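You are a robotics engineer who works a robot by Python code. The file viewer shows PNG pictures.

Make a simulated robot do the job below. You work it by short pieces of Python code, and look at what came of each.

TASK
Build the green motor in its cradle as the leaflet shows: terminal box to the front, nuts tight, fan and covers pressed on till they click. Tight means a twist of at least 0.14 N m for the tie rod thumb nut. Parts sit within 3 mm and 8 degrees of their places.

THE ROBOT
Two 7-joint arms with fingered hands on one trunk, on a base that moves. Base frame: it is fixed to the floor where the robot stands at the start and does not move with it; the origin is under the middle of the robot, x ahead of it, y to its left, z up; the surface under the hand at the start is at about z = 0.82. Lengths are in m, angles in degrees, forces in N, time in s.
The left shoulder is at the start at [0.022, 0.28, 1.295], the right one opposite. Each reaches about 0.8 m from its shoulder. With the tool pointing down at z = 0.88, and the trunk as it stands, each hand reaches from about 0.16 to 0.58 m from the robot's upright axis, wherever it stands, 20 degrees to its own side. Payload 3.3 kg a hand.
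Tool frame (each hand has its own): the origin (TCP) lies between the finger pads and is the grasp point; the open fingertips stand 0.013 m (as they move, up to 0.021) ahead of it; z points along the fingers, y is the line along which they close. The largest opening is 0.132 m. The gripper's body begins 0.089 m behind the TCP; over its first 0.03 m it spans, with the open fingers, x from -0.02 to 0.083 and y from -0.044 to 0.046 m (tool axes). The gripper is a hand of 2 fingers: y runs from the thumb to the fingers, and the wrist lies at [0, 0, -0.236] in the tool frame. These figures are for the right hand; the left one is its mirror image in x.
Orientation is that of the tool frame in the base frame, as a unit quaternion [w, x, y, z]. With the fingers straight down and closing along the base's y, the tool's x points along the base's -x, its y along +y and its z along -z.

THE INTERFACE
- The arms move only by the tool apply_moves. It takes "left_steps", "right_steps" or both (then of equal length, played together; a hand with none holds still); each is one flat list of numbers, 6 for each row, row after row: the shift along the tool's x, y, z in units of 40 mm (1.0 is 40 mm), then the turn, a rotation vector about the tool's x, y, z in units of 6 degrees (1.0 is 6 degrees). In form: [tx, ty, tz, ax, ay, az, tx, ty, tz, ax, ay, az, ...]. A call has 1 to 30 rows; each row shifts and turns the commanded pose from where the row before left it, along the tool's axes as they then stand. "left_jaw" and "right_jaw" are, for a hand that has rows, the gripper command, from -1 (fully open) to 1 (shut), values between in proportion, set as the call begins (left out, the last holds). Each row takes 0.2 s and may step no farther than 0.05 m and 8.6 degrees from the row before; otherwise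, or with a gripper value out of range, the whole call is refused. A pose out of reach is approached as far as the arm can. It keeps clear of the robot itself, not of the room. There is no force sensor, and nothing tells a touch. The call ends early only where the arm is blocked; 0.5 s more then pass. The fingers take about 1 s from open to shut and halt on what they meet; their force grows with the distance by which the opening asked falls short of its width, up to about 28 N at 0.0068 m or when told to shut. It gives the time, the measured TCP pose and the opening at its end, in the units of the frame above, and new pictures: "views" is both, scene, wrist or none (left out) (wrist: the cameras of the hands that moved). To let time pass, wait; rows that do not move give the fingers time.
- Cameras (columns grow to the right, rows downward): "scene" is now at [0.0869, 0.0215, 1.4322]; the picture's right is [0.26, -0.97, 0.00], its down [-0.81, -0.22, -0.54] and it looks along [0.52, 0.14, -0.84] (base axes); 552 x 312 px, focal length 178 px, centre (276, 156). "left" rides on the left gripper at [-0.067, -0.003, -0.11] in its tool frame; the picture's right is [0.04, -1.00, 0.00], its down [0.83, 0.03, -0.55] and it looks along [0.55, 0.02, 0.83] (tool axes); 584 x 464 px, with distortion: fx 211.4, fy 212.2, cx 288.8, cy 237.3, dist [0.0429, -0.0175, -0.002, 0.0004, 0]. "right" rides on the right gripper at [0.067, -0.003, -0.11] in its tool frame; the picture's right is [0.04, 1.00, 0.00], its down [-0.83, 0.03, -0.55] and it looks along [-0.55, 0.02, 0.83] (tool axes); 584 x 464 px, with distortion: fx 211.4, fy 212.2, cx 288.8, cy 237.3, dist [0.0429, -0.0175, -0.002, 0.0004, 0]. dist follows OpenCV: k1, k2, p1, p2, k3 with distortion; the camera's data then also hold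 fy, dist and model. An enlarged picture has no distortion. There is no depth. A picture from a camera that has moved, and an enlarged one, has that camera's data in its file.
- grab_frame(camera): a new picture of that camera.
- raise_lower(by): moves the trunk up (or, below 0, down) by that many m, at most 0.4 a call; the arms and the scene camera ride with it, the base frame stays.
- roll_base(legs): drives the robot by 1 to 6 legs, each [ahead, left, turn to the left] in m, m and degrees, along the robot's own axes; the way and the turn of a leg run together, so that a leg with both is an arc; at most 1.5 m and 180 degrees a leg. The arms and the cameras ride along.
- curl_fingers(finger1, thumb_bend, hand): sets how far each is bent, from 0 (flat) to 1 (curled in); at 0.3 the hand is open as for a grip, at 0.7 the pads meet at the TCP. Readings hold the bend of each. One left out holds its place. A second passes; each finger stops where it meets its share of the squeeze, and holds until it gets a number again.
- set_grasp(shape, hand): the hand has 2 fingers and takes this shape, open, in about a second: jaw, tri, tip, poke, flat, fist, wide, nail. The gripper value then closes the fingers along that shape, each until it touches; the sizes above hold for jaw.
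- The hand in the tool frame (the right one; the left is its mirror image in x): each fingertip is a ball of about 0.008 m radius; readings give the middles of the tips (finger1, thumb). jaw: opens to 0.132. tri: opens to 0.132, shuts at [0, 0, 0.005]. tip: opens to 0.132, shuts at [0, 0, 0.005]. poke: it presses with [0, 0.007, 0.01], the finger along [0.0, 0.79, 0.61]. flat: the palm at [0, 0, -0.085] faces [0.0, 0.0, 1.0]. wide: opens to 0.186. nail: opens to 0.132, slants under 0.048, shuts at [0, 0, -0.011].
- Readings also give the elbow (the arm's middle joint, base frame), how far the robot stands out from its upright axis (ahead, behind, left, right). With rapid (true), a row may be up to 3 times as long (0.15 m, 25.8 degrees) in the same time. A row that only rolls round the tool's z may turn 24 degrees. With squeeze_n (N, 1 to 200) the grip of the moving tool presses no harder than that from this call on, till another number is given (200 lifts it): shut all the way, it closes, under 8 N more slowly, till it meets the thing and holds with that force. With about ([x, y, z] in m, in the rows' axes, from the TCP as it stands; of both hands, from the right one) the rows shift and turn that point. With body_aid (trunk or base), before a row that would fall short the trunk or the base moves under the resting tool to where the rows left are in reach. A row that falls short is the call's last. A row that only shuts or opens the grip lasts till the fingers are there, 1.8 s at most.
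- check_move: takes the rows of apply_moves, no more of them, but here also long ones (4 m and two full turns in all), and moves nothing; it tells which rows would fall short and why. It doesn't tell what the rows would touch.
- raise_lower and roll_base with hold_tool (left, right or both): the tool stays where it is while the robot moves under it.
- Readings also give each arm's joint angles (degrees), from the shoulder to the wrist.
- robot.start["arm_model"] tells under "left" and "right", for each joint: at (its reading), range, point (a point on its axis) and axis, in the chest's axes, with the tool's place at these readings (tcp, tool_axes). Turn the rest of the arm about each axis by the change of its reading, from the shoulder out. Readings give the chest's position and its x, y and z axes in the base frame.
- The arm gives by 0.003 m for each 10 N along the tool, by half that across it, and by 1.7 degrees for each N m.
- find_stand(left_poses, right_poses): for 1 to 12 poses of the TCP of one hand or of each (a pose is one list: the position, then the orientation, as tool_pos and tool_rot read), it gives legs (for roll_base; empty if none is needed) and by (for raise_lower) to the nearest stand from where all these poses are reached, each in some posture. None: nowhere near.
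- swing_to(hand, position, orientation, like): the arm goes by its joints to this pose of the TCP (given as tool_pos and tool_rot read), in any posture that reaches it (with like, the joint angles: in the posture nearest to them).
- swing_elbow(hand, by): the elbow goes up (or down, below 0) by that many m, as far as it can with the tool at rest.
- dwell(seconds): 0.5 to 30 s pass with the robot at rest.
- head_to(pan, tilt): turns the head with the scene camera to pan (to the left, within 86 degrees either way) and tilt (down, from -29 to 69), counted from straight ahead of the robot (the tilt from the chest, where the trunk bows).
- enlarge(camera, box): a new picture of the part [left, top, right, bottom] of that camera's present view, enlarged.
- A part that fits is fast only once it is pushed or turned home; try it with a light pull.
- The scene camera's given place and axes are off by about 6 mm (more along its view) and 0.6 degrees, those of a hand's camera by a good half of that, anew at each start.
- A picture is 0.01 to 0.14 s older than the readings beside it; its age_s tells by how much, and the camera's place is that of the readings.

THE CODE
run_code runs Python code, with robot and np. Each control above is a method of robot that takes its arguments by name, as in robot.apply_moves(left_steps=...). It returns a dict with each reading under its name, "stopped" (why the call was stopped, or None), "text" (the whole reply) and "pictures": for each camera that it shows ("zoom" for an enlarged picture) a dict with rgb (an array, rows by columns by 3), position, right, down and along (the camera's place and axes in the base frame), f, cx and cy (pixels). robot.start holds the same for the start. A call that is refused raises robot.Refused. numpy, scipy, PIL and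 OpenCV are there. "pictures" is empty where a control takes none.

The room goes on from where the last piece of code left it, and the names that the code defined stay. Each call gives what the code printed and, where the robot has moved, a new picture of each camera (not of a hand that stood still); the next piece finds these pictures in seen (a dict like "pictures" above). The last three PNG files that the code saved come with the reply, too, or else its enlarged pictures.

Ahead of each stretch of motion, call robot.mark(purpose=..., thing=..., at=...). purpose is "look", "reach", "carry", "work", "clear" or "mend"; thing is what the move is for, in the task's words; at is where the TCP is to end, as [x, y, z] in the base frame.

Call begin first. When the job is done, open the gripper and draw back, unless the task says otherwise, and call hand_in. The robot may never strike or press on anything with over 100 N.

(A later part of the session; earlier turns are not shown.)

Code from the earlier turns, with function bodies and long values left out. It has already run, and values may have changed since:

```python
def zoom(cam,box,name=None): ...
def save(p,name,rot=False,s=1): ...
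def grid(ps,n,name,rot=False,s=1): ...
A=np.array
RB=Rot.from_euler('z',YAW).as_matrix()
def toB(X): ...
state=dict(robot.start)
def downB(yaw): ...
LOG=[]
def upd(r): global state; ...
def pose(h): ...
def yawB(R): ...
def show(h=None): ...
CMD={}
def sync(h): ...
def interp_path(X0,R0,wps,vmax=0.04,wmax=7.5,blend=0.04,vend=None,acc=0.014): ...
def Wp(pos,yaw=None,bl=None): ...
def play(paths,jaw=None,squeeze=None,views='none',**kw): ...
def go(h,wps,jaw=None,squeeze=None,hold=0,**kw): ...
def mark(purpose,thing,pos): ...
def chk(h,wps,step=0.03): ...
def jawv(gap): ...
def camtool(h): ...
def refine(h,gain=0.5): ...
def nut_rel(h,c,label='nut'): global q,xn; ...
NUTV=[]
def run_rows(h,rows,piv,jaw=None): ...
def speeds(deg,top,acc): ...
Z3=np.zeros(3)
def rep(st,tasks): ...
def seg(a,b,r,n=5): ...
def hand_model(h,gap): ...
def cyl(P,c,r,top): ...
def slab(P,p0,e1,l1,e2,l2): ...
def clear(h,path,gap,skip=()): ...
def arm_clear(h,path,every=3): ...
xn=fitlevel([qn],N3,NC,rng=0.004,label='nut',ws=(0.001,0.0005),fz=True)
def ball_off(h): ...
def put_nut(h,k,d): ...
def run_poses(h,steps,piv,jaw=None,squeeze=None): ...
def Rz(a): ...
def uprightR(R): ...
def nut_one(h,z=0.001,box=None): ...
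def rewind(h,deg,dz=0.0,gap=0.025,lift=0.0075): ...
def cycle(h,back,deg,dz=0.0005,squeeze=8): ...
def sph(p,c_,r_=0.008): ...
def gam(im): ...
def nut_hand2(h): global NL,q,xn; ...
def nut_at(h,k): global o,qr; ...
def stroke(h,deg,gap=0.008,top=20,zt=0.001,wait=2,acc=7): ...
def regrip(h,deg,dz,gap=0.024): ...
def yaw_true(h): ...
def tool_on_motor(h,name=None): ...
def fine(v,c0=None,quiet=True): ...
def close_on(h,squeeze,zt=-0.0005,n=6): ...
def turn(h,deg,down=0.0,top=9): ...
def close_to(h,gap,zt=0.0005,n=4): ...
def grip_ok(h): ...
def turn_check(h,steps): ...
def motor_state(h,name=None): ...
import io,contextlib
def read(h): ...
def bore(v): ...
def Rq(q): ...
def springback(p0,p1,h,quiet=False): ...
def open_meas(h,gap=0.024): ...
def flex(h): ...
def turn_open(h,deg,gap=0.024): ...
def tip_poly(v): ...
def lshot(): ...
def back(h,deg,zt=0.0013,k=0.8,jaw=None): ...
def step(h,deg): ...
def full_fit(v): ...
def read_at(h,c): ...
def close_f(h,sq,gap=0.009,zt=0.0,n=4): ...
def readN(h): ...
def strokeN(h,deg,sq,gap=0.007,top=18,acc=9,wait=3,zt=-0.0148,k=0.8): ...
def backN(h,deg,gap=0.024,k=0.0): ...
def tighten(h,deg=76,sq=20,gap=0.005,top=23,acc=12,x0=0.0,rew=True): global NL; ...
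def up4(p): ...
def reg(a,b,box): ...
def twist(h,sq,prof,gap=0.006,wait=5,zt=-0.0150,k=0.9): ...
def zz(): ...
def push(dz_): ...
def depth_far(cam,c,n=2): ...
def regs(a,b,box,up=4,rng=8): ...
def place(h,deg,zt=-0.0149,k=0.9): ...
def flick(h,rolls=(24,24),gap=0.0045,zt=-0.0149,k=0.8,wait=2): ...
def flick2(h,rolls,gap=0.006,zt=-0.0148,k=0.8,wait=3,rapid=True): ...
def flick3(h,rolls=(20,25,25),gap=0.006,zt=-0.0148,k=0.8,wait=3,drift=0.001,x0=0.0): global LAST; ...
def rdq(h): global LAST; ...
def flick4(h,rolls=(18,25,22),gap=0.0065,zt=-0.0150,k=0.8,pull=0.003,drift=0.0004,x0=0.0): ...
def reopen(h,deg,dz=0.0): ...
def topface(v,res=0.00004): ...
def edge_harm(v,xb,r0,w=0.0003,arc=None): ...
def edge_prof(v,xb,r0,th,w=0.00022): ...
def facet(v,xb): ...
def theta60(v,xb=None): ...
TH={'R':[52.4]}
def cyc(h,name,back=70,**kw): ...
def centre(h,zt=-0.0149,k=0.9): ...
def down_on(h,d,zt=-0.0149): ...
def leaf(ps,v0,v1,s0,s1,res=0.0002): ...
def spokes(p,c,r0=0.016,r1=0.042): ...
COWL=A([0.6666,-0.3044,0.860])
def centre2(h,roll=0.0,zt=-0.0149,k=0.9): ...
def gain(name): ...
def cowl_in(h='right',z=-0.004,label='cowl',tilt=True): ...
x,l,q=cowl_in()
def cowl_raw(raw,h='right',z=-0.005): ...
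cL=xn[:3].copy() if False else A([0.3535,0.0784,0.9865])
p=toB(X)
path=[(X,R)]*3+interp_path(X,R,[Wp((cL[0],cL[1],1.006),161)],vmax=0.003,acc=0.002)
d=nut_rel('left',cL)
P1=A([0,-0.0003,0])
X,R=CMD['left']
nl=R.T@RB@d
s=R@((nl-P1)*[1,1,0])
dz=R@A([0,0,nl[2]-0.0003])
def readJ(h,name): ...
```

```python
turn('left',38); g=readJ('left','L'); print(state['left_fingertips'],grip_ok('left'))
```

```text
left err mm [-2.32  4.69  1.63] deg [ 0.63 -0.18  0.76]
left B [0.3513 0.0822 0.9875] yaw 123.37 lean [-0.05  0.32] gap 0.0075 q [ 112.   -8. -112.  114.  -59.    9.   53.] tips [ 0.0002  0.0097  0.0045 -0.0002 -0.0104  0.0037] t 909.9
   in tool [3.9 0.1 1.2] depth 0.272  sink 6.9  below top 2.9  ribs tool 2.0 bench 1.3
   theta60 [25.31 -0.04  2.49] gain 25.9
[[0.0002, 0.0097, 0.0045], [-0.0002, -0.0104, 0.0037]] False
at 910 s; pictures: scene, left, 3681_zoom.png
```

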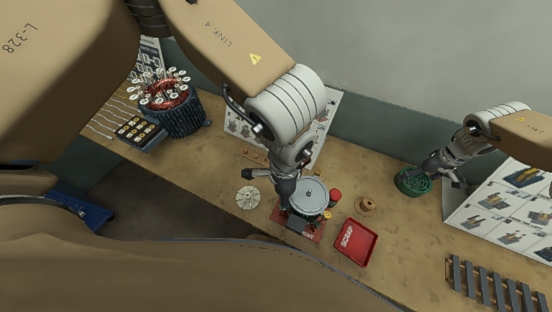

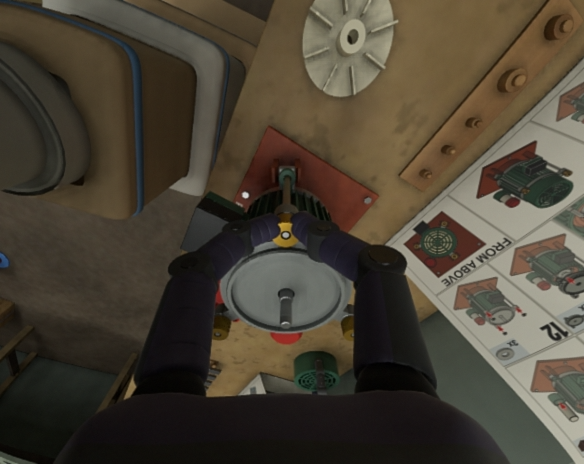

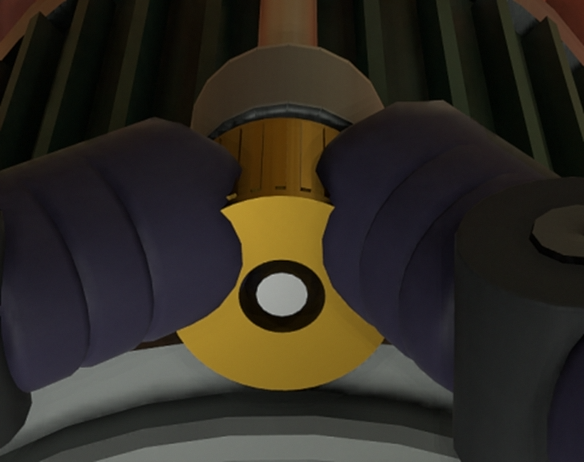

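```python
def back_open(h,deg,dz=-0.0012,gap=0.0235):
    with contextlib.redirect_stdout(io.StringIO()):
        run_rows(h,[(Z3,0),(A([0,0,dz]),-5)]+[(Z3,-a_) for a_ in speeds(deg-5,20,12)],P1,jaw=jawv(gap))
def centreJ(h,zt=0.0012,k=0.9):
    s=(NL-P1)*[k,k,0]+[0,0,(NL[2]-zt)*k]; X,R=CMD[h]; P=X+R@P1
    with contextlib.redirect_stdout(io.StringIO()): run_poses(h,[(P+R@s,R)],P1)
    read(h)
back_open('left',33); readJ('left','L'); show('left')
```

```text
in tool [-1.2  2.6  0.6] depth 1.319  sink -4.0  below top 5.0  ribs tool 11.2 bench 5.3
   theta60 [41.28 -0.21  0.53] gain 44.0
left B [0.3538 0.0891 0.9925] yaw 155.81 lean [-0.35  0.73] gap 0.0245 q [ 109.   -5. -109.  115.  -64.    9.   83.] tips [-0.0001  0.0221  0.0057 -0.0003 -0.0199  0.0054] t 914.7
at 915 s; pictures: scene, left, 3684_zoom.png
```

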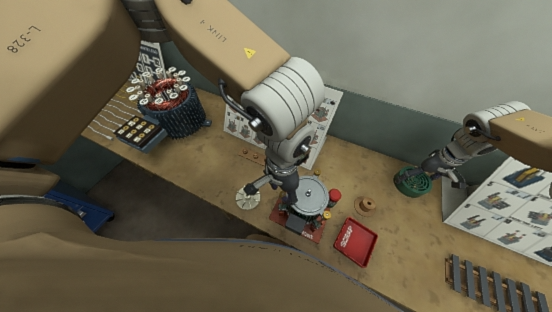

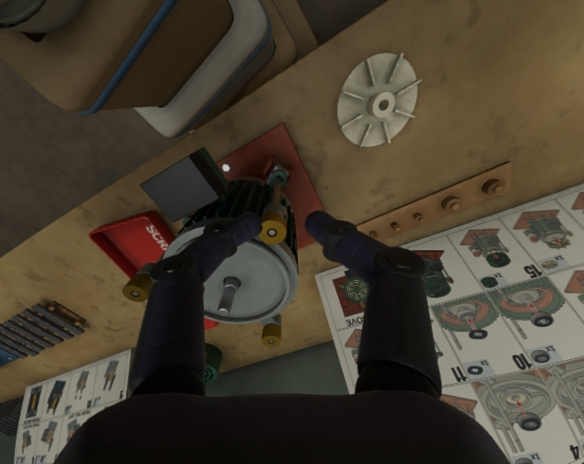

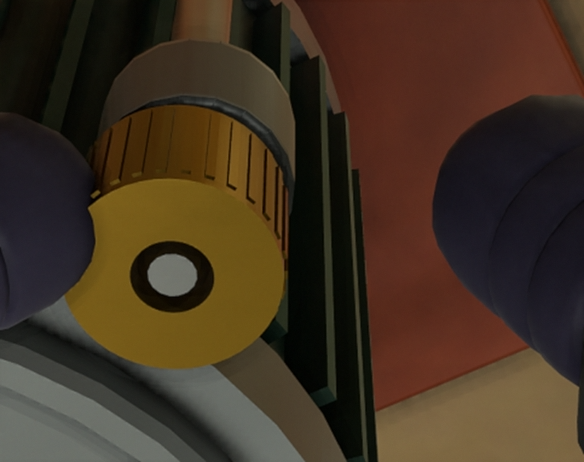

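```python
TH['L'].pop()
print(state['text'][:400]); print('CMD',toB(CMD['left'][0]),yawB(CMD['left'][1])); print('cam',camtool('left')[0])
for e in LOG[-4:]: print(e['t'],np.round(toB(e['left_tool_pos']),4),e['left_finger_gap'],e['stopped'])
print(motor_state('left'))
d=nut_rel('left',A([0.3535,0.0795,0.9865])); save(q,'a.png')
```

```text
t: 914.7
left_tool_pos: [0.319, 0.1771, 0.9925]
left_tool_rot: [-0.005, 0.997, -0.081, -0.005]
left_finger_gap: 0.0245
left_shape: jaw
left_bend: [0.61, 0.63]
left_fingertips: [[-0.0001, 0.0221, 0.0057], [-0.0003, -0.0199, 0.0054]]
left_joint angles: [109.4, -5.3, -109.1, 114.7, -64.0, 9.2, 83.4]
left_elbow: [0.2745, 0.3529, 1.3841]
right_tool_pos: [0.7209, -0.1228, 0.8555]
right_tool_rot: [-0.001
CMD [0.3537 0.0775 0.9871] 155.6106573047916
cam [0.3543 0.0887 0.9914]
906.5 [0.3538 0.0774 0.9882] 0.0254 None
908.2 [0.3536 0.0789 0.9881] 0.0031 None
909.9 [0.3513 0.0822 0.9875] 0.0075 None
914.7 [0.3538 0.0891 0.9925] 0.0245 None
locate l65 feat 1409 pts 650 nz(B mm) [0.14 0.23 0.6 ] [-0.07  0.13  0.04] sd [0.13 0.09 0.11 0.01 0.03 0.01]
nut L c [0.3547 0.0782 0.9862] lean,yaw [-0. -0. -0.] med 0.07 inl 0.97 n 211
nut R c [ 0.3569 -0.0441  0.9851] lean,yaw [-0. -0.  0.] med 0.03 inl 0.99 n 211
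nut B c [0.4612 0.0186 0.9854] lean,yaw [-0. -0.  0.] med 0.06 inl 0.99 n 204
shield c [0.3901 0.0186 0.9717] lean,yaw [ 0.03  0.03 -0.  ] med 0.04 inl 1.00 n 202
{'L': array([ 2. , -0.2,  0.1]), 'R': array([ 1. , -1.7, -0.9]), 'B': array([ 2.2, -2.2, -0.5])} shield [ 0.6 -0.2 -0.2]
l65
nut c [0.354  0.0771 0.9851] lean,yaw [ 0. -0. -0.] med 0.02 inl 0.97 n 216
   nut top - TCP [-0.0007 -0.0116 -0.0063] tool [0.0042 0.0109 0.0062] tips [[-0.0001, 0.0221, 0.0057], [-0.0003, -0.0199, 0.0054]]
at 919 s; pictures: a.png
```

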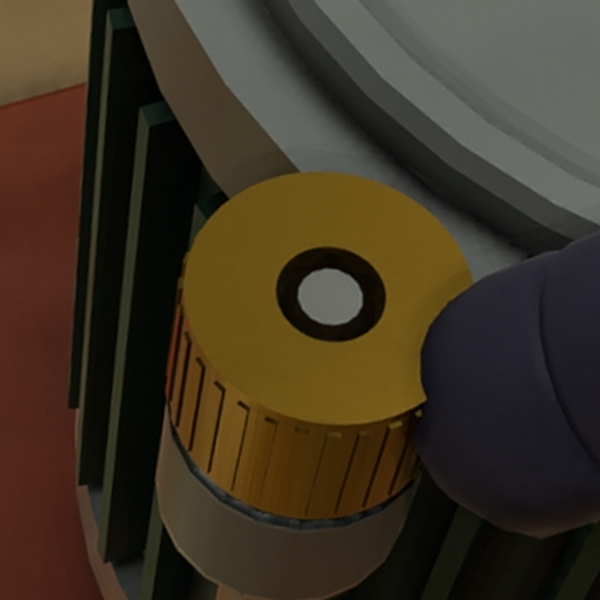

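```python
mark('mend','thumb nut',(cL[0],cL[1],0.9875))
sync('left'); X,R=CMD['left']; nl=R.T@RB@d; s=R@((nl-P1)*[1,1,0]); dz=R@A([0,0,nl[2]-0.003])
R2=downB(156)
play({'left':[(X+s*0.45,R),(X+s*0.9+dz*0.3,R2),(X+s+dz,R2)]})
readJ('left','L')
```

```text
left err mm [-0.41  0.66 -1.97] deg [0.29 0.14 0.15]
left B [0.3526 0.0779 0.9872] yaw 156.15 lean [-0.14  0.29] gap 0.0232 q [ 109.   -7. -109.  114.  -64.    8.   84.] tips [ 0.0001  0.0195  0.0058 -0.0003 -0.0199  0.0054] t 920.6
   in tool [ 0.2 -0.8  1.8] depth 0.398  sink -2.7  below top 3.8  ribs tool 5.8 bench 2.6
   theta60 [26.59  0.01  2.32] gain -1.3
at 921 s; pictures: scene, right, left, 3703_zoom.png
```

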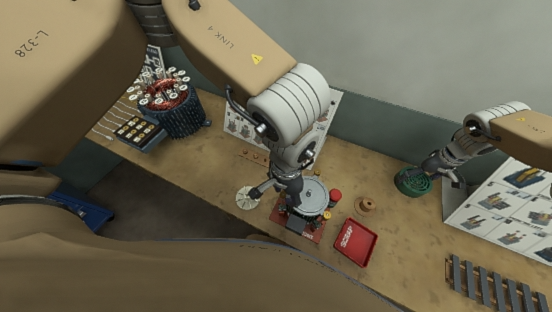

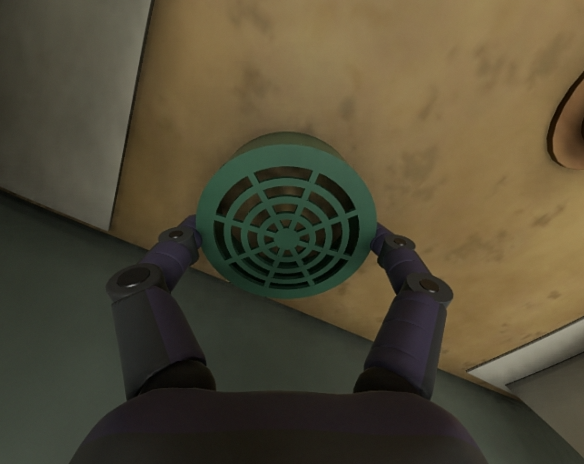

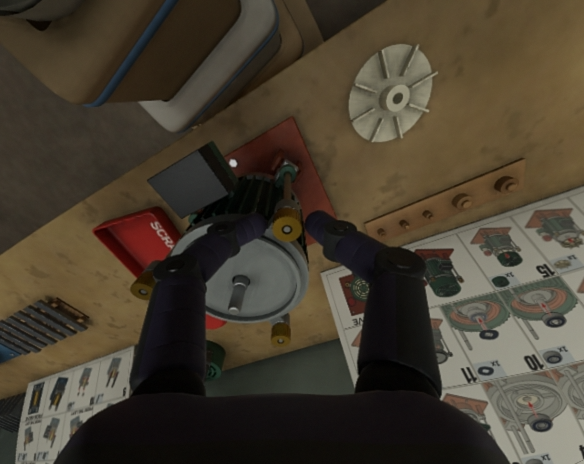

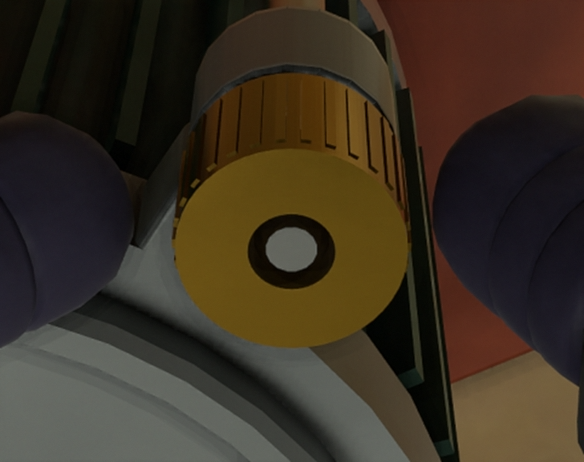

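```python
mark('work','thumb nut',(cL[0],cL[1],0.9875))
def jstroke(h,name,deg=36,sq=22,zt=-0.0003,top=12,back=None,n=6):
    refine(h,1.0)
    s=(NL-P1)*[0.8,0.8,0]+[0,0,np.clip(NL[2]-zt,-0.0015,0.0025)]
    X,R=CMD[h]; P=X+R@(P1+s); steps=[(P,R)]*n
    for a_ in speeds(deg,top,6): steps.append((P,steps[-1][1]@Rz(a_)))
    with contextlib.redirect_stdout(io.StringIO()): run_poses(h,steps,P1,jaw=1,squeeze=sq)
    Xm,Rm=pose(h); t=A(state[h+'_fingertips']); e=Rm.T@(Xm-CMD[h][0]); sk=17-(t[0,1]-t[1,1])*500; tt=state['t']
    pic=zoom(h,[250,196,326,256])
    with contextlib.redirect_stdout(io.StringIO()): run_rows(h,[(Z3,0),(A([0,0,-0.002]),0)],P1,jaw=jawv(0.0235))
    print('   t',tt,'err in tool',np.round(e*1e3,1),'sink %.1f tips z %.1f'%(sk,t[:,2].mean()*1e3),'| after opening err',np.round(pose(h)[1].T@(pose(h)[0]-CMD[h][0])*1e3,1))
    g=readJ(h,name); save(pic,'a.png'); return g
g=jstroke('left','L')
```

```text
t 923.1 err in tool [ 0.4 -6.2 -3.7] sink 13.1 tips z 3.9 | after opening err [-0.4  0.1  0.6]
   in tool [-0.4  1.1  1.2] depth 0.397  sink -4.2  below top 4.1  ribs tool 3.9 bench 11.4
   theta60 [23.42 -0.01  2.41] gain 3.2
at 929 s; pictures: scene, right, left, a.png
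```

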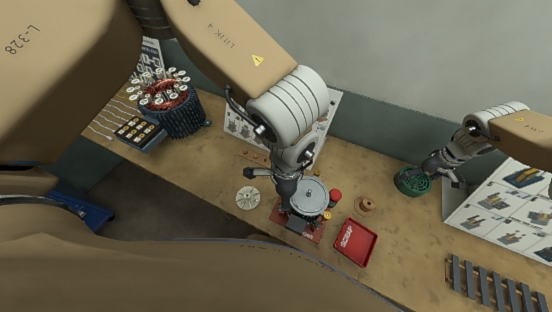

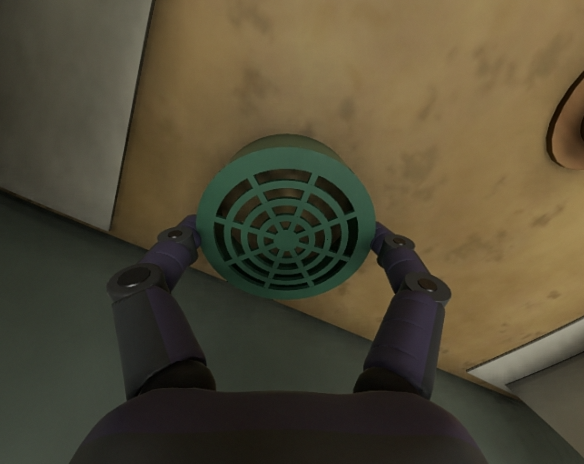

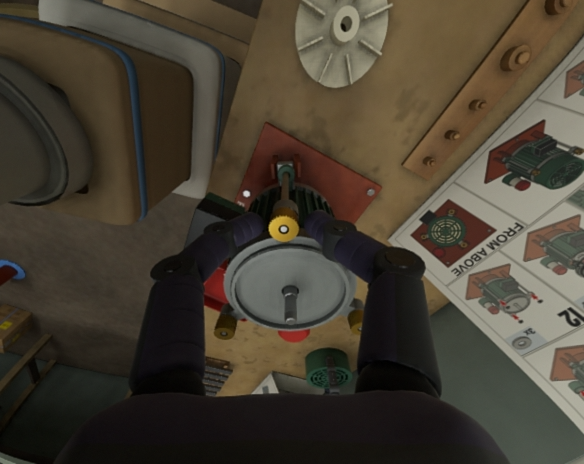

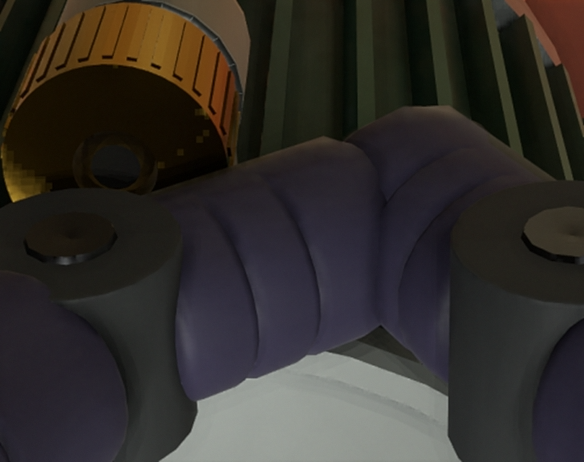

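```python
print(motor_state('left')); refine('left',1.0); X,R=CMD['left']; p=toB(X); print(p,yawB(R))
cR=A([0.3555,-0.0435,0.986])
wps=[Wp((p[0],p[1],1.012),R,0.01),Wp((0.345,0.017,1.016),110,0.02),Wp((cR[0],cR[1],1.012),97,0.008),Wp((cR[0],cR[1],0.986),97),Wp((cR[0],cR[1],0.986),55)]
r=chk('left',wps); print(r['text'][:600])
```

```text
locate l66 feat 1108 pts 601 nz(B mm) [-0.57  1.25  0.8 ] [-0.03  0.01  0.  ] sd [0.22 0.17 0.21 0.02 0.05 0.02]
nut L c [0.3531 0.078  0.9865] lean,yaw [ 0.  0. -0.] med 0.07 inl 1.00 n 216
nut R c [ 0.3559 -0.0448  0.9852] lean,yaw [-0.  0. -0.] med 0.05 inl 0.97 n 203
nut B c [0.4586 0.0201 0.9868] lean,yaw [ 0. -0. -0.] med 0.04 inl 0.99 n 116
shield c [0.39   0.0178 0.9717] lean,yaw [-0.04  0.09  0.  ] med 0.03 inl 0.98 n 217
{'L': array([ 0.5, -0.4,  0.4]), 'R': array([-0.1, -2.3, -0.8]), 'B': array([-0.5, -0.7,  0.9])} shield [ 0.5 -1.  -0.2]
l66
[0.3542 0.0776 0.9869] 120.19991519723587
13 rows: left hand would fall short: row 4, 5 (row 4: the arm would meet the robot's body; short by 0.028 m and 6.0 degrees; no clear posture reaches the last pose from here; it does with the base -0.071 m ahead and -0.071 to the left; it 
    at [[0.35, -0.013, 1.014], [0.355, -0.04, 1.011]]
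left hand would fall short: row 4, 5 (row 4: the arm would meet the robot's body; short by 0.028 m and 6.0 degrees; no clear posture reaches the last pose from here; it does with the base -0.071 m ahead and -0.071 to the left; it does with the tool turned by [-14.0, -6.0, 0.0] degrees about the base axes; with body_aid the robot looks for a place from which the rows are in reach)
left fingertips at the last pose, as now bent (base frame): [[0.334, 0.057, 0.982], [0.373, 0.043, 0.983]]
at 929 s; pictures: scene, 3720_zoom.png, 3721_zoom.png, 3722_zoom.png
```

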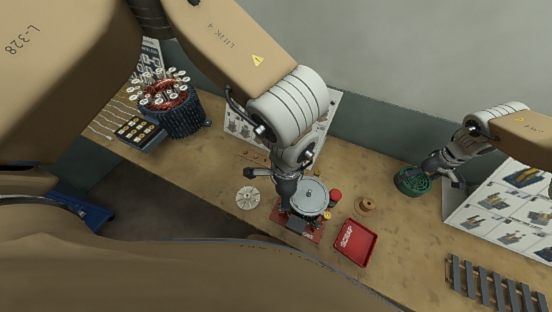

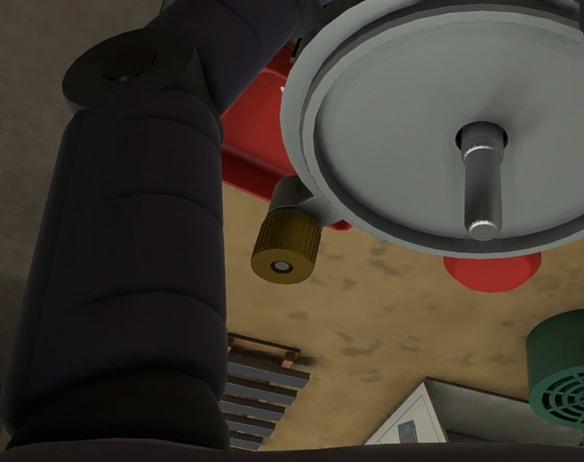

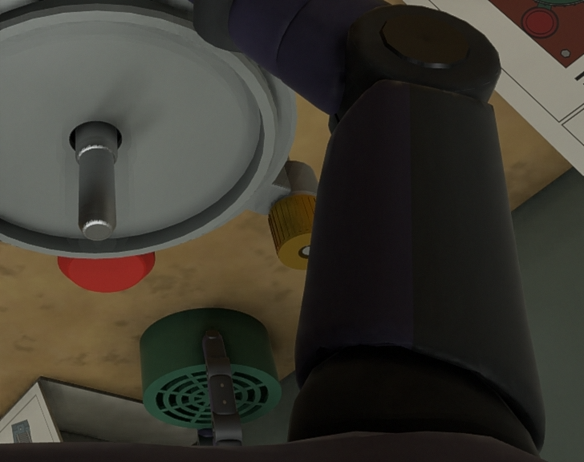

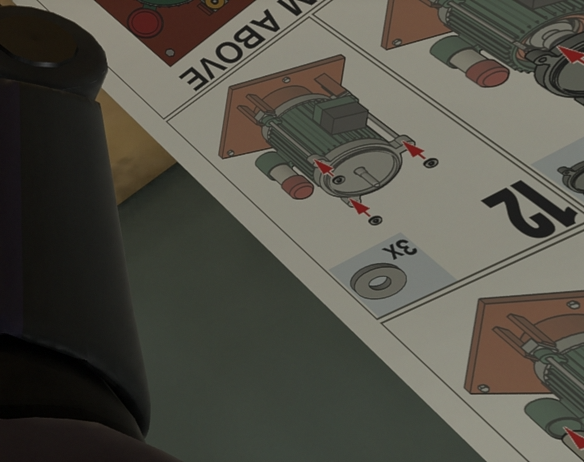

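```python
mark('look','fan cowl',(COWL[0],COWL[1],0.850))
X,R=CMD['right']
def cr(z=-0.005):
    raw=robot.enlarge(camera='right',box=[180,130,392,312])['pictures']['zoom']; t=A(state['right_fingertips'])
    l=cowl_raw(raw,z=z); print(state['t'],'cowl in tool',np.round(l,2),'gap',state['right_finger_gap'],'half %.1f tipz %.1f'%((t[0,1]-t[1,1])*500,t[:,2].mean()*1e3),'TCP z %.4f'%pose('right')[0][2]); return l
l0=cr()
with contextlib.redirect_stdout(io.StringIO()): play({'right':[(X,R)]*5},jaw={'right':1},squeeze=8)
l1=cr()
with contextlib.redirect_stdout(io.StringIO()): play({'right':[(X+R@A([0,0,a_]),R) for a_ in (0.002,0.004,0.006,0.008,0.009)]})
print(state['stopped'])
l2=cr(z=-0.008); upd(robot.dwell(seconds=1.0)); l3=cr(z=-0.008)
```

```text
928.9 cowl in tool [-0.59  0.13 -3.84] gap 0.1001 half 57.8 tipz 5.4 TCP z 0.8567
930.8 cowl in tool [-0.72 -0.06 -3.91] gap 0.0956 half 56.8 tipz 4.7 TCP z 0.8551
None
932.2 cowl in tool [-0.57  0.17 -9.11] gap 0.0957 half 56.8 tipz 4.7 TCP z 0.8491
933.2 cowl in tool [-0.54  0.15 -9.4 ] gap 0.0957 half 56.8 tipz 4.7 TCP z 0.8488
at 933 s; pictures: scene, right, 3728_zoom.png, 3730_zoom.png, 3732_zoom.png
```

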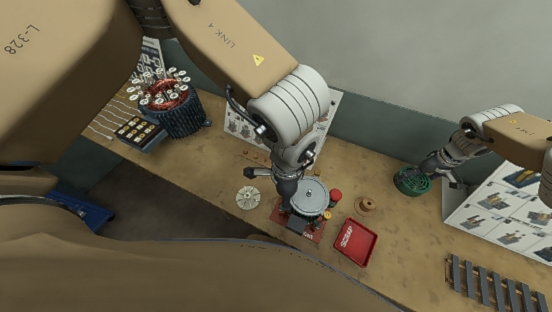

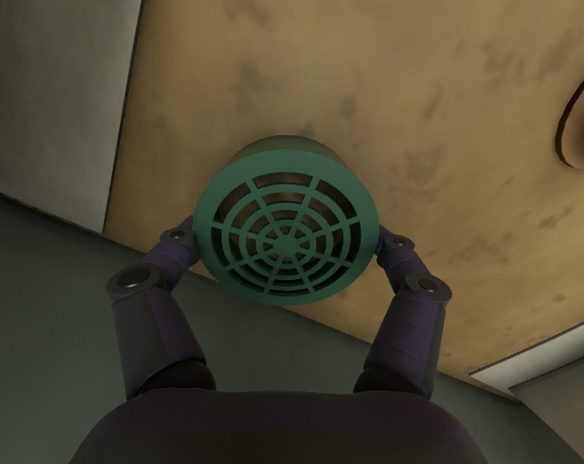

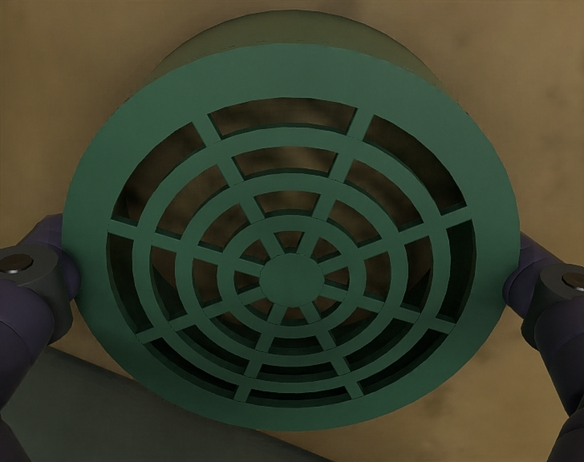

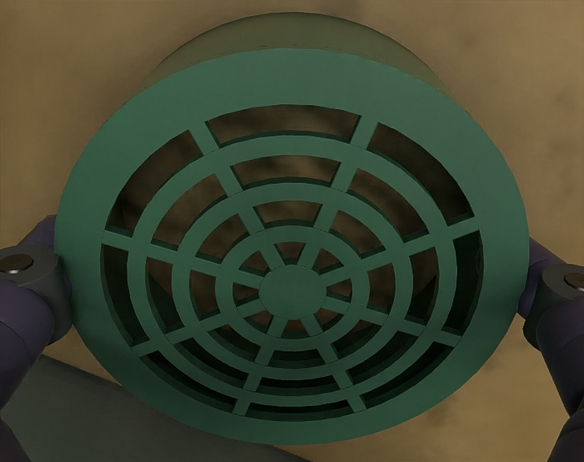

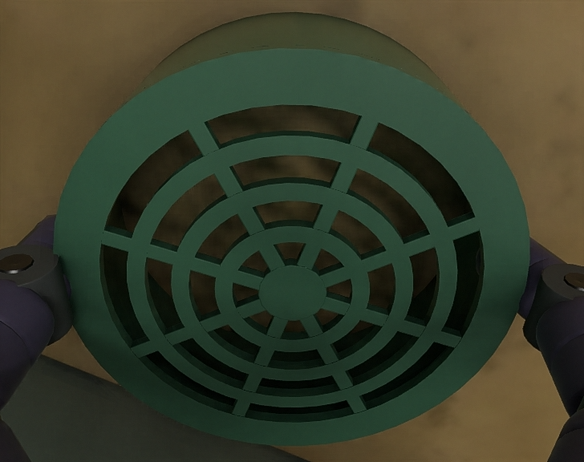

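```python
mark('clear','fan cowl',(0.62,-0.26,0.93))
X,R=CMD['right']; p=toB(X)
path=[(X+[0,0,0.003],R),(X+[0,0,0.004],R),(X+[0,0,0.005],R)]
path+=interp_path(path[-1][0],R,[Wp((p[0],p[1],0.895),R,0.015),Wp((0.60,-0.26,0.96),50)],vmax=0.035)
play({'right':path},jaw={'right':jawv(0.126)},squeeze=200); refine('right',1.0)
mark('work','thumb nut',(cL[0],cL[1],0.9885))
refine('left',1.0)
def rollcentre(h,deg,zt=0.002,k=0.9):
    s=(NL-P1)*[k,k,0]+[0,0,(NL[2]-zt)*k]; X,R=CMD[h]; P=X+R@P1; v=np.cumsum(speeds(deg,8.4,6)) if deg else A([0.]); n=len(v)
    with contextlib.redirect_stdout(io.StringIO()): run_poses(h,[(P+R@s*min(1,(i+1)/2 if n>1 else 1),R@Rz(-a_)) for i,a_ in enumerate(v)],P1)
    read(h)
read('left'); rollcentre('left',34); show('left')
```

```text
right err mm [ 0.82  0.69 -1.8 ] deg [-0.11 -0.03 -0.06]
right B [ 0.6008 -0.2593  0.9582] yaw 49.94 lean [ 0.03 -0.11] gap 0.1252 q [  99.   38. -114.   84.  -72.    8.    7.] tips [-0.0003  0.0714  0.0045 -0.0006 -0.0721  0.0054] t 936.1
   in tool [-0.8  1.1  2.2] depth 0.396  sink -3.0  below top 2.6  ribs tool 3.8 bench 11.4
   in tool [0.2 0.2 1.5] depth 0.393  sink -3.0  below top 3.2  ribs tool 5.6 bench 11.5
left B [0.3523 0.0789 0.987 ] yaw 153.96 lean [0.08 0.21] gap 0.0226 q [ 109.   -7. -110.  114.  -63.    8.   83.] tips [-0.0008  0.0195  0.0052  0.0002 -0.0206  0.0043] t 937.6
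at 938 s; pictures: scene, right, left, 3737_zoom.png, 3739_zoom.png
```

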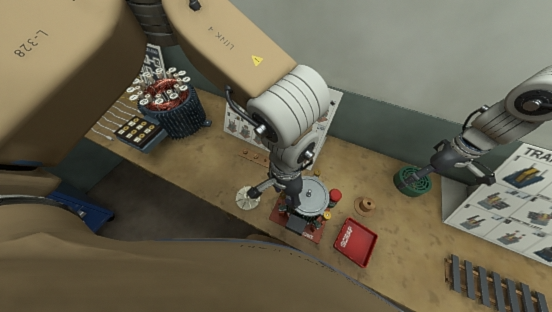

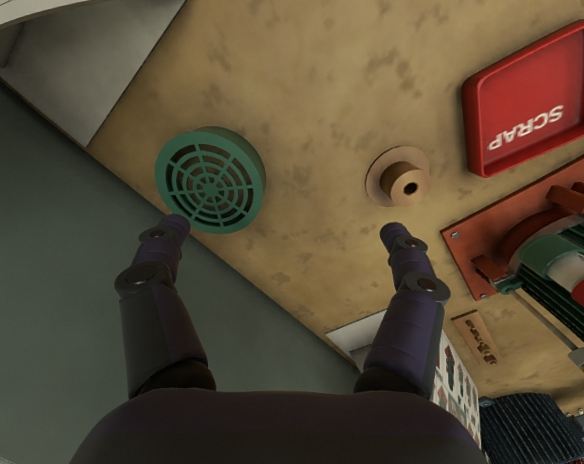

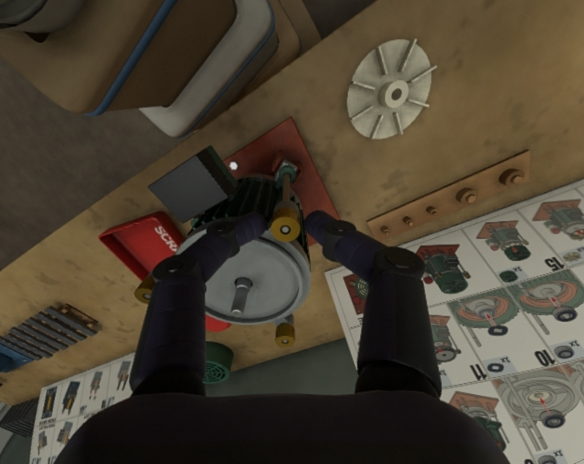

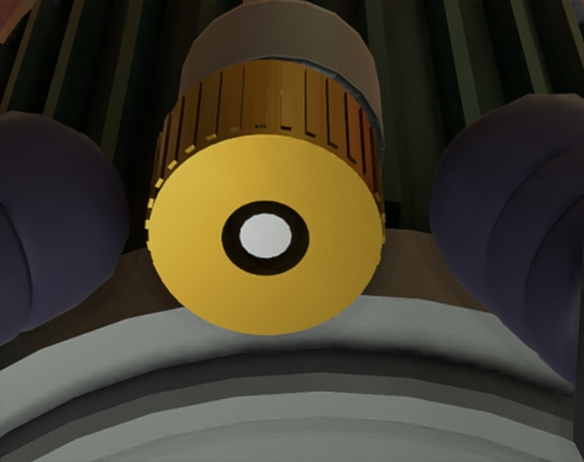

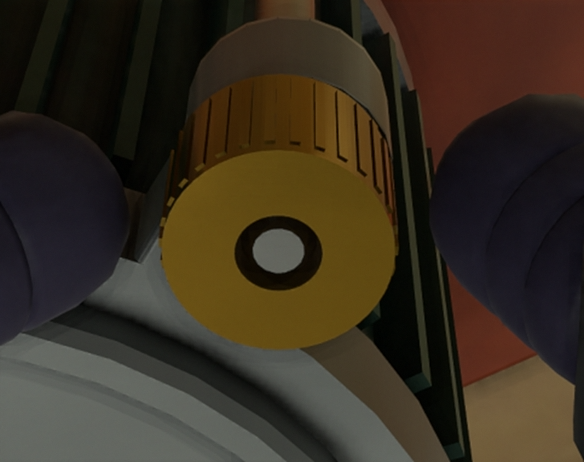

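```python
def gstate(h):
    Xm,Rm=pose(h); t=A(state[h+'_fingertips']); e=Rm.T@(Xm-CMD[h][0])*1e3; sk=17-(t[0,1]-t[1,1])*500
    print('   t',state['t'],'err in tool',np.round(e,1),'sink %.1f tips z %.1f gap %.1f'%(sk,t[:,2].mean()*1e3,state[h+'_finger_gap']*1e3)); return e,sk
def jstroke2(h,name,deg=28,sq=20,down=0.001,n=6,top=9):
    refine(h,1.0); PICS=[]
    with contextlib.redirect_stdout(io.StringIO()): run_rows_sq(h,[(Z3,0)]*(n-2)+[(A([0,0,down/2]),0)]*2,jaw=1,squeeze=sq)
    e,sk=gstate(h); box=[250,196,326,256]; PICS.append(zoom(h,box))
    if sk<8.6 and np.hypot(*e[:2])<3.2:
        with contextlib.redirect_stdout(io.StringIO()): turn(h,deg,top=top)
        e,sk=gstate(h); PICS.append(zoom(h,box)); done=deg
    else: done=0; print('   grip not good, no turn')
    with contextlib.redirect_stdout(io.StringIO()): run_rows(h,[(Z3,0),(A([0,0,-down]),0)],P1,jaw=jawv(0.0235))
    gstate(h); g=readJ(h,name); grid(PICS+[NUTV[-1]['rgb'][70:532]],3,'a.png'); return g,done
def run_rows_sq(h,rows,jaw,squeeze):
    X,R=CMD[h]; P=X+R@P1; steps=[]
    for s_,a_ in rows: P=P+R@A(s_,float); R=R@Rz(a_); steps.append((P,R))
    return run_poses(h,steps,P1,jaw=jaw,squeeze=squeeze)
print(jstroke2('left','L'))
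```

```text
t 939.5 err in tool [ 4.5 -7.3 -6.6] sink 13.0 tips z 1.7 gap 3.3
   grip not good, no turn
   t 940.2 err in tool [0. 0. 0.] sink 5.7 tips z 5.3 gap 3.3
   in tool [-2.1  1.1  2.7] depth -0.014  sink 5.7  below top 2.6  ribs tool 8.2 bench 1.9
   theta60 [49.9   0.01  1.29] gain 33.5
(np.float64(33.523527195753104), 0)
at 940 s; pictures: scene, left, a.png
```

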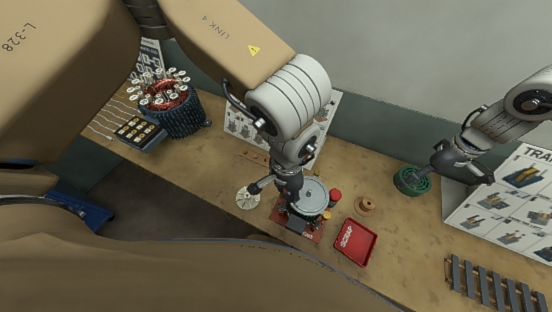

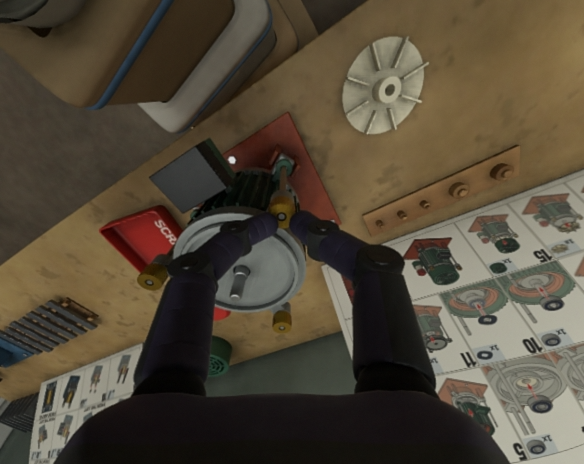

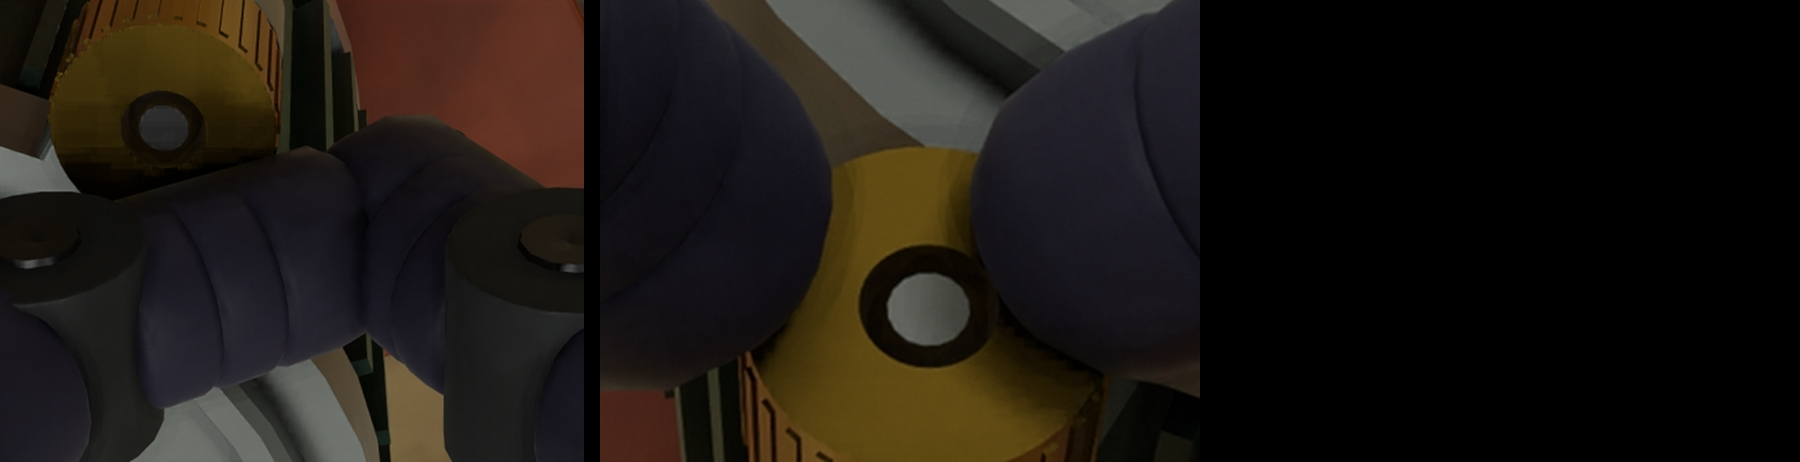

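```python
TH['L'].pop(); print(LOG[-1]['stopped'],LOG[-1]['text'][:300])
mark('mend','thumb nut',(cL[0],cL[1],0.992))
sync('left'); X,R=CMD['left']
play({'left':[(X+[0,0,0.002],R),(X+[0,0,0.003],R)]},jaw={'left':jawv(0.0235)},squeeze=200)
refine('left',1.0); d=nut_rel('left',A([0.3535,0.0785,0.9865])); print(motor_state('left'))
```

```text
Traceback (most recent call last):
  File "code437", line 1, in <module>
    TH['L'].pop(); print(LOG[-1]['stopped'],LOG[-1]['text'][:300])
                                            ~~~~~~~^^^^^^^^
KeyError: 'text'
at 940 s; pictures: none, as the robot has not moved
```

```python
print(LOG[-1]['stopped'],state['text'][:200],TH['L'][-3:])
mark('mend','thumb nut',(cL[0],cL[1],0.992))
sync('left'); X,R=CMD['left']
play({'left':[(X+[0,0,0.002],R),(X+[0,0,0.003],R)]},jaw={'left':jawv(0.0235)},squeeze=200)
refine('left',1.0); d=nut_rel('left',A([0.3535,0.0785,0.9865])); print(motor_state('left'))
```

```text
stopped in row 1 (left hand): the arm was blocked; the commanded pose is now the measured one t: 940.2
left_tool_pos: [0.3248, 0.1685, 0.9984]
left_tool_rot: [-0.004, 0.995, -0.095, 0.003]
left_finger_gap: 0.0033
left_shape: jaw
left_bend: [0.67, 0.7]
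left_fingertips: [[0.0001, 0.013, 0.0059], [np.float64(25.308580617385815), np.float64(26.592514456894776), np.float64(23.422902164319623)]
left err mm [-1.39  1.4  -3.6 ] deg [ 0.36 -0.01  0.13]
left B [0.3558 0.0807 0.9978] yaw 154.32 lean [0.49 0.67] gap 0.0225 q [ 110.   -7. -109.  114.  -64.    9.   83.] tips [-0.0001  0.0199  0.0052  0.0004 -0.0204  0.0048] t 941.1
nut c [0.3528 0.0764 0.9865] lean,yaw [ 0. -0.  0.] med 0.02 inl 0.95 n 233
   nut top - TCP [-0.0031 -0.0027 -0.0115] tool [-0.0016  0.0039  0.0114] tips [[-0.0001, 0.0199, 0.0052], [0.0004, -0.0204, 0.0048]]
locate l67 feat 1680 pts 891 nz(B mm) [ 0.55  1.63 -0.44] [-0.05 -0.03 -0.05] sd [0.1  0.08 0.09 0.01 0.02 0.01]
nut L c [0.3535 0.078  0.986 ] lean,yaw [-0. -0. -0.] med 0.07 inl 0.97 n 226
nut R c [ 0.356  -0.0443  0.9853] lean,yaw [-0.  0.  0.] med 0.04 inl 0.99 n 175
nut B c [0.4605 0.0187 0.9853] lean,yaw [ 0.  0. -0.] med 0.05 inl 1.00 n 215
shield c [0.39   0.0175 0.9717] lean,yaw [-0.07  0.04 -0.  ] med 0.03 inl 0.96 n 211
{'L': array([ 0.8, -0.4, -0.1]), 'R': array([ 0.1, -1.8, -0.7]), 'B': array([ 1.5, -2.2, -0.6])} shield [ 0.5 -1.3 -0.2]
l67
at 942 s; pictures: scene, left, 3761_zoom.png, 3762_zoom.png, 3763_zoom.png
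```

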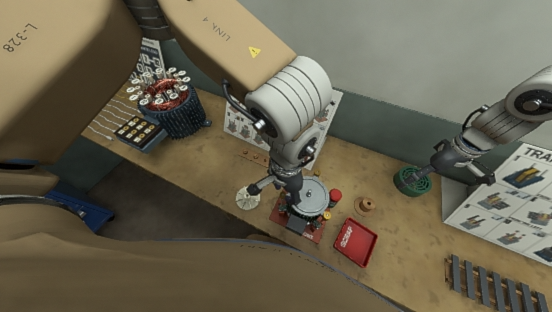

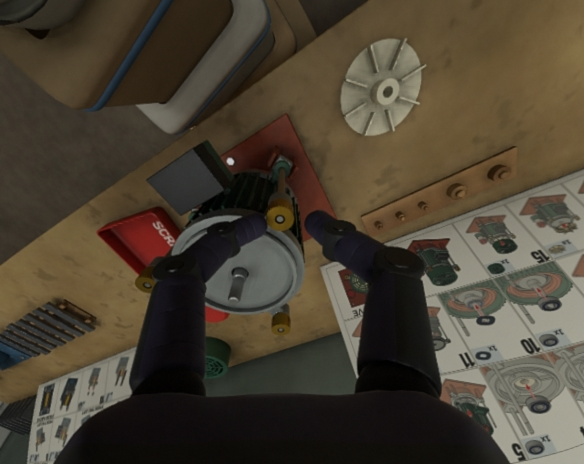

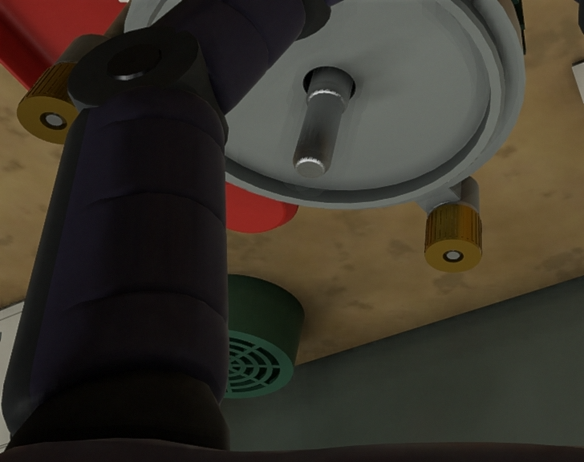

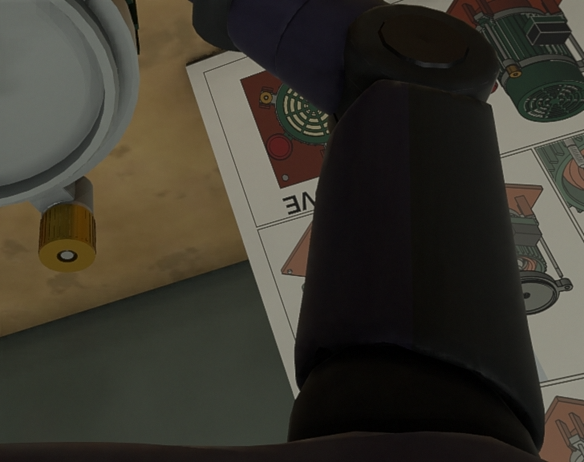

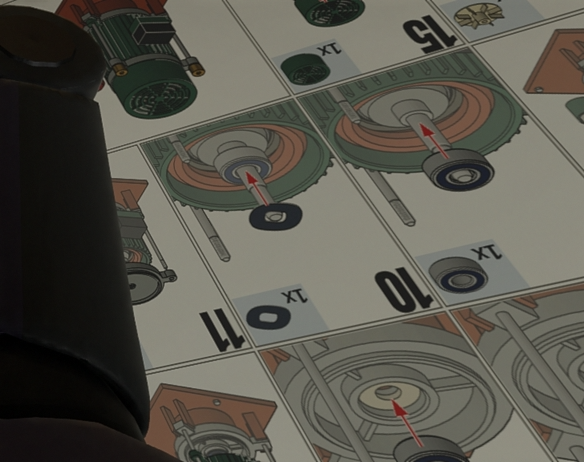

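```python
mark('work','thumb nut',(cL[0],cL[1],0.988))
X,R=CMD['left']; tgt=X+RB@d; R2=downB(161); tgt=tgt-R2@(P1+A([0,0,0.0012]))
play({'left':[(X+(tgt-X)*[0.8,0.8,0.1],downB(158)),(X+(tgt-X)*[1,1,0.6],R2),(tgt,R2)]})
readJ('left','L')
```

```text
left err mm [-0.49  0.32 -0.31] deg [ 0.11 -0.03 -0.37]
left B [0.3522 0.0772 0.9873] yaw 160.63 lean [0.03 0.11] gap 0.0226 q [ 108.   -7. -109.  114.  -64.    8.   89.] tips [-0.0003  0.0198  0.0048  0.0004 -0.0204  0.0048] t 942.6
   in tool [-0.4 -0.1  1. ] depth 0.268  sink -3.1  below top 3.8  ribs tool 10.7 bench 11.5
   theta60 [23.48  0.43  2.34] gain -0.1
at 943 s; pictures: scene, left, 3766_zoom.png
```

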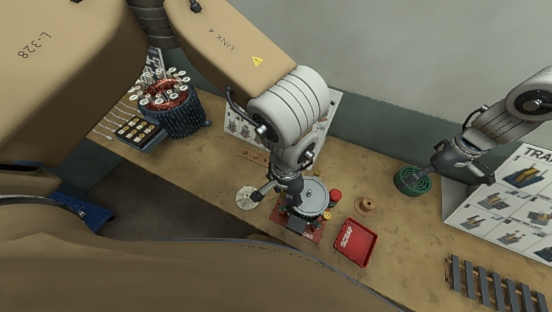

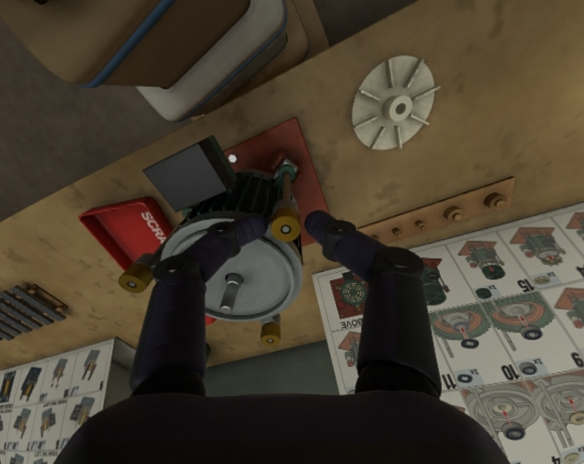

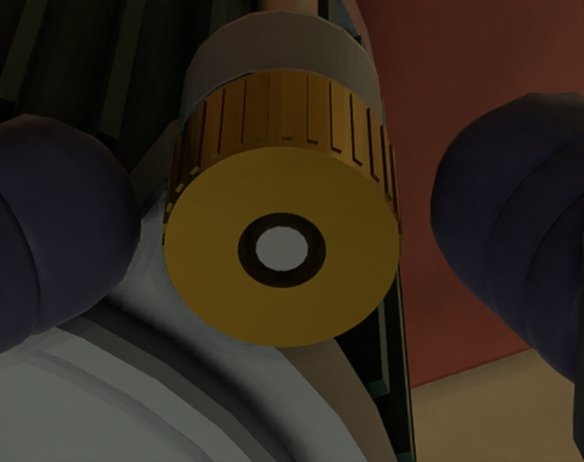

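```python
def jstroke3(h,name,deg=30,sq=20,zt=-0.0007,n=6,top=9,jaw=1,more=0):
    PICS=[]; box=[250,196,326,256]
    s=(NL-P1)*[0.7,0.7,0]+[0,0,np.clip(NL[2]-zt,-0.0015,0.003)]
    with contextlib.redirect_stdout(io.StringIO()): run_rows_sq(h,[(s,0)]+[(Z3,0)]*(n-1),jaw=jaw,squeeze=sq)
    e,sk=gstate(h); PICS.append(zoom(h,box)); done=0
    for k_ in range(1+more):
        if sk<8.6 and np.hypot(*e[:2])<3.2:
            with contextlib.redirect_stdout(io.StringIO()): turn(h,deg,top=top)
            e,sk=gstate(h); PICS.append(zoom(h,box)); done+=deg
        else: print('   grip not good, no turn'); break
    with contextlib.redirect_stdout(io.StringIO()): r=run_rows(h,[(Z3,0),(A([0,0,-0.0022]),0)],P1,jaw=jawv(0.0235))
    if r['stopped']:
        print('   stopped on opening'); X,R=CMD[h]
        with contextlib.redirect_stdout(io.StringIO()): play({h:[(X+[0,0,0.001],R)]*2},jaw={h:jawv(0.0235)},squeeze=200)
    gstate(h); grid(PICS,3,'a.png')
    if not r['stopped']: print('   turned',done); readJ(h,name)
    return done
jstroke3('left','L',deg=30)
```

```text
t 944.5 err in tool [-3.5  0.  -2.3] sink 5.9 tips z 4.9 gap 3.7
   grip not good, no turn
   t 946.1 err in tool [ 0.4 -0.8 -0. ] sink -2.3 tips z 4.0 gap 24.3
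   turned 0
   in tool [ 1.  -1.2  1.9] depth 0.417  sink -2.3  below top 2.1  ribs tool 0.8 bench 2.3
   theta60 [26.29  0.11  2.52] gain -2.8
at 946 s; pictures: scene, a.png
```

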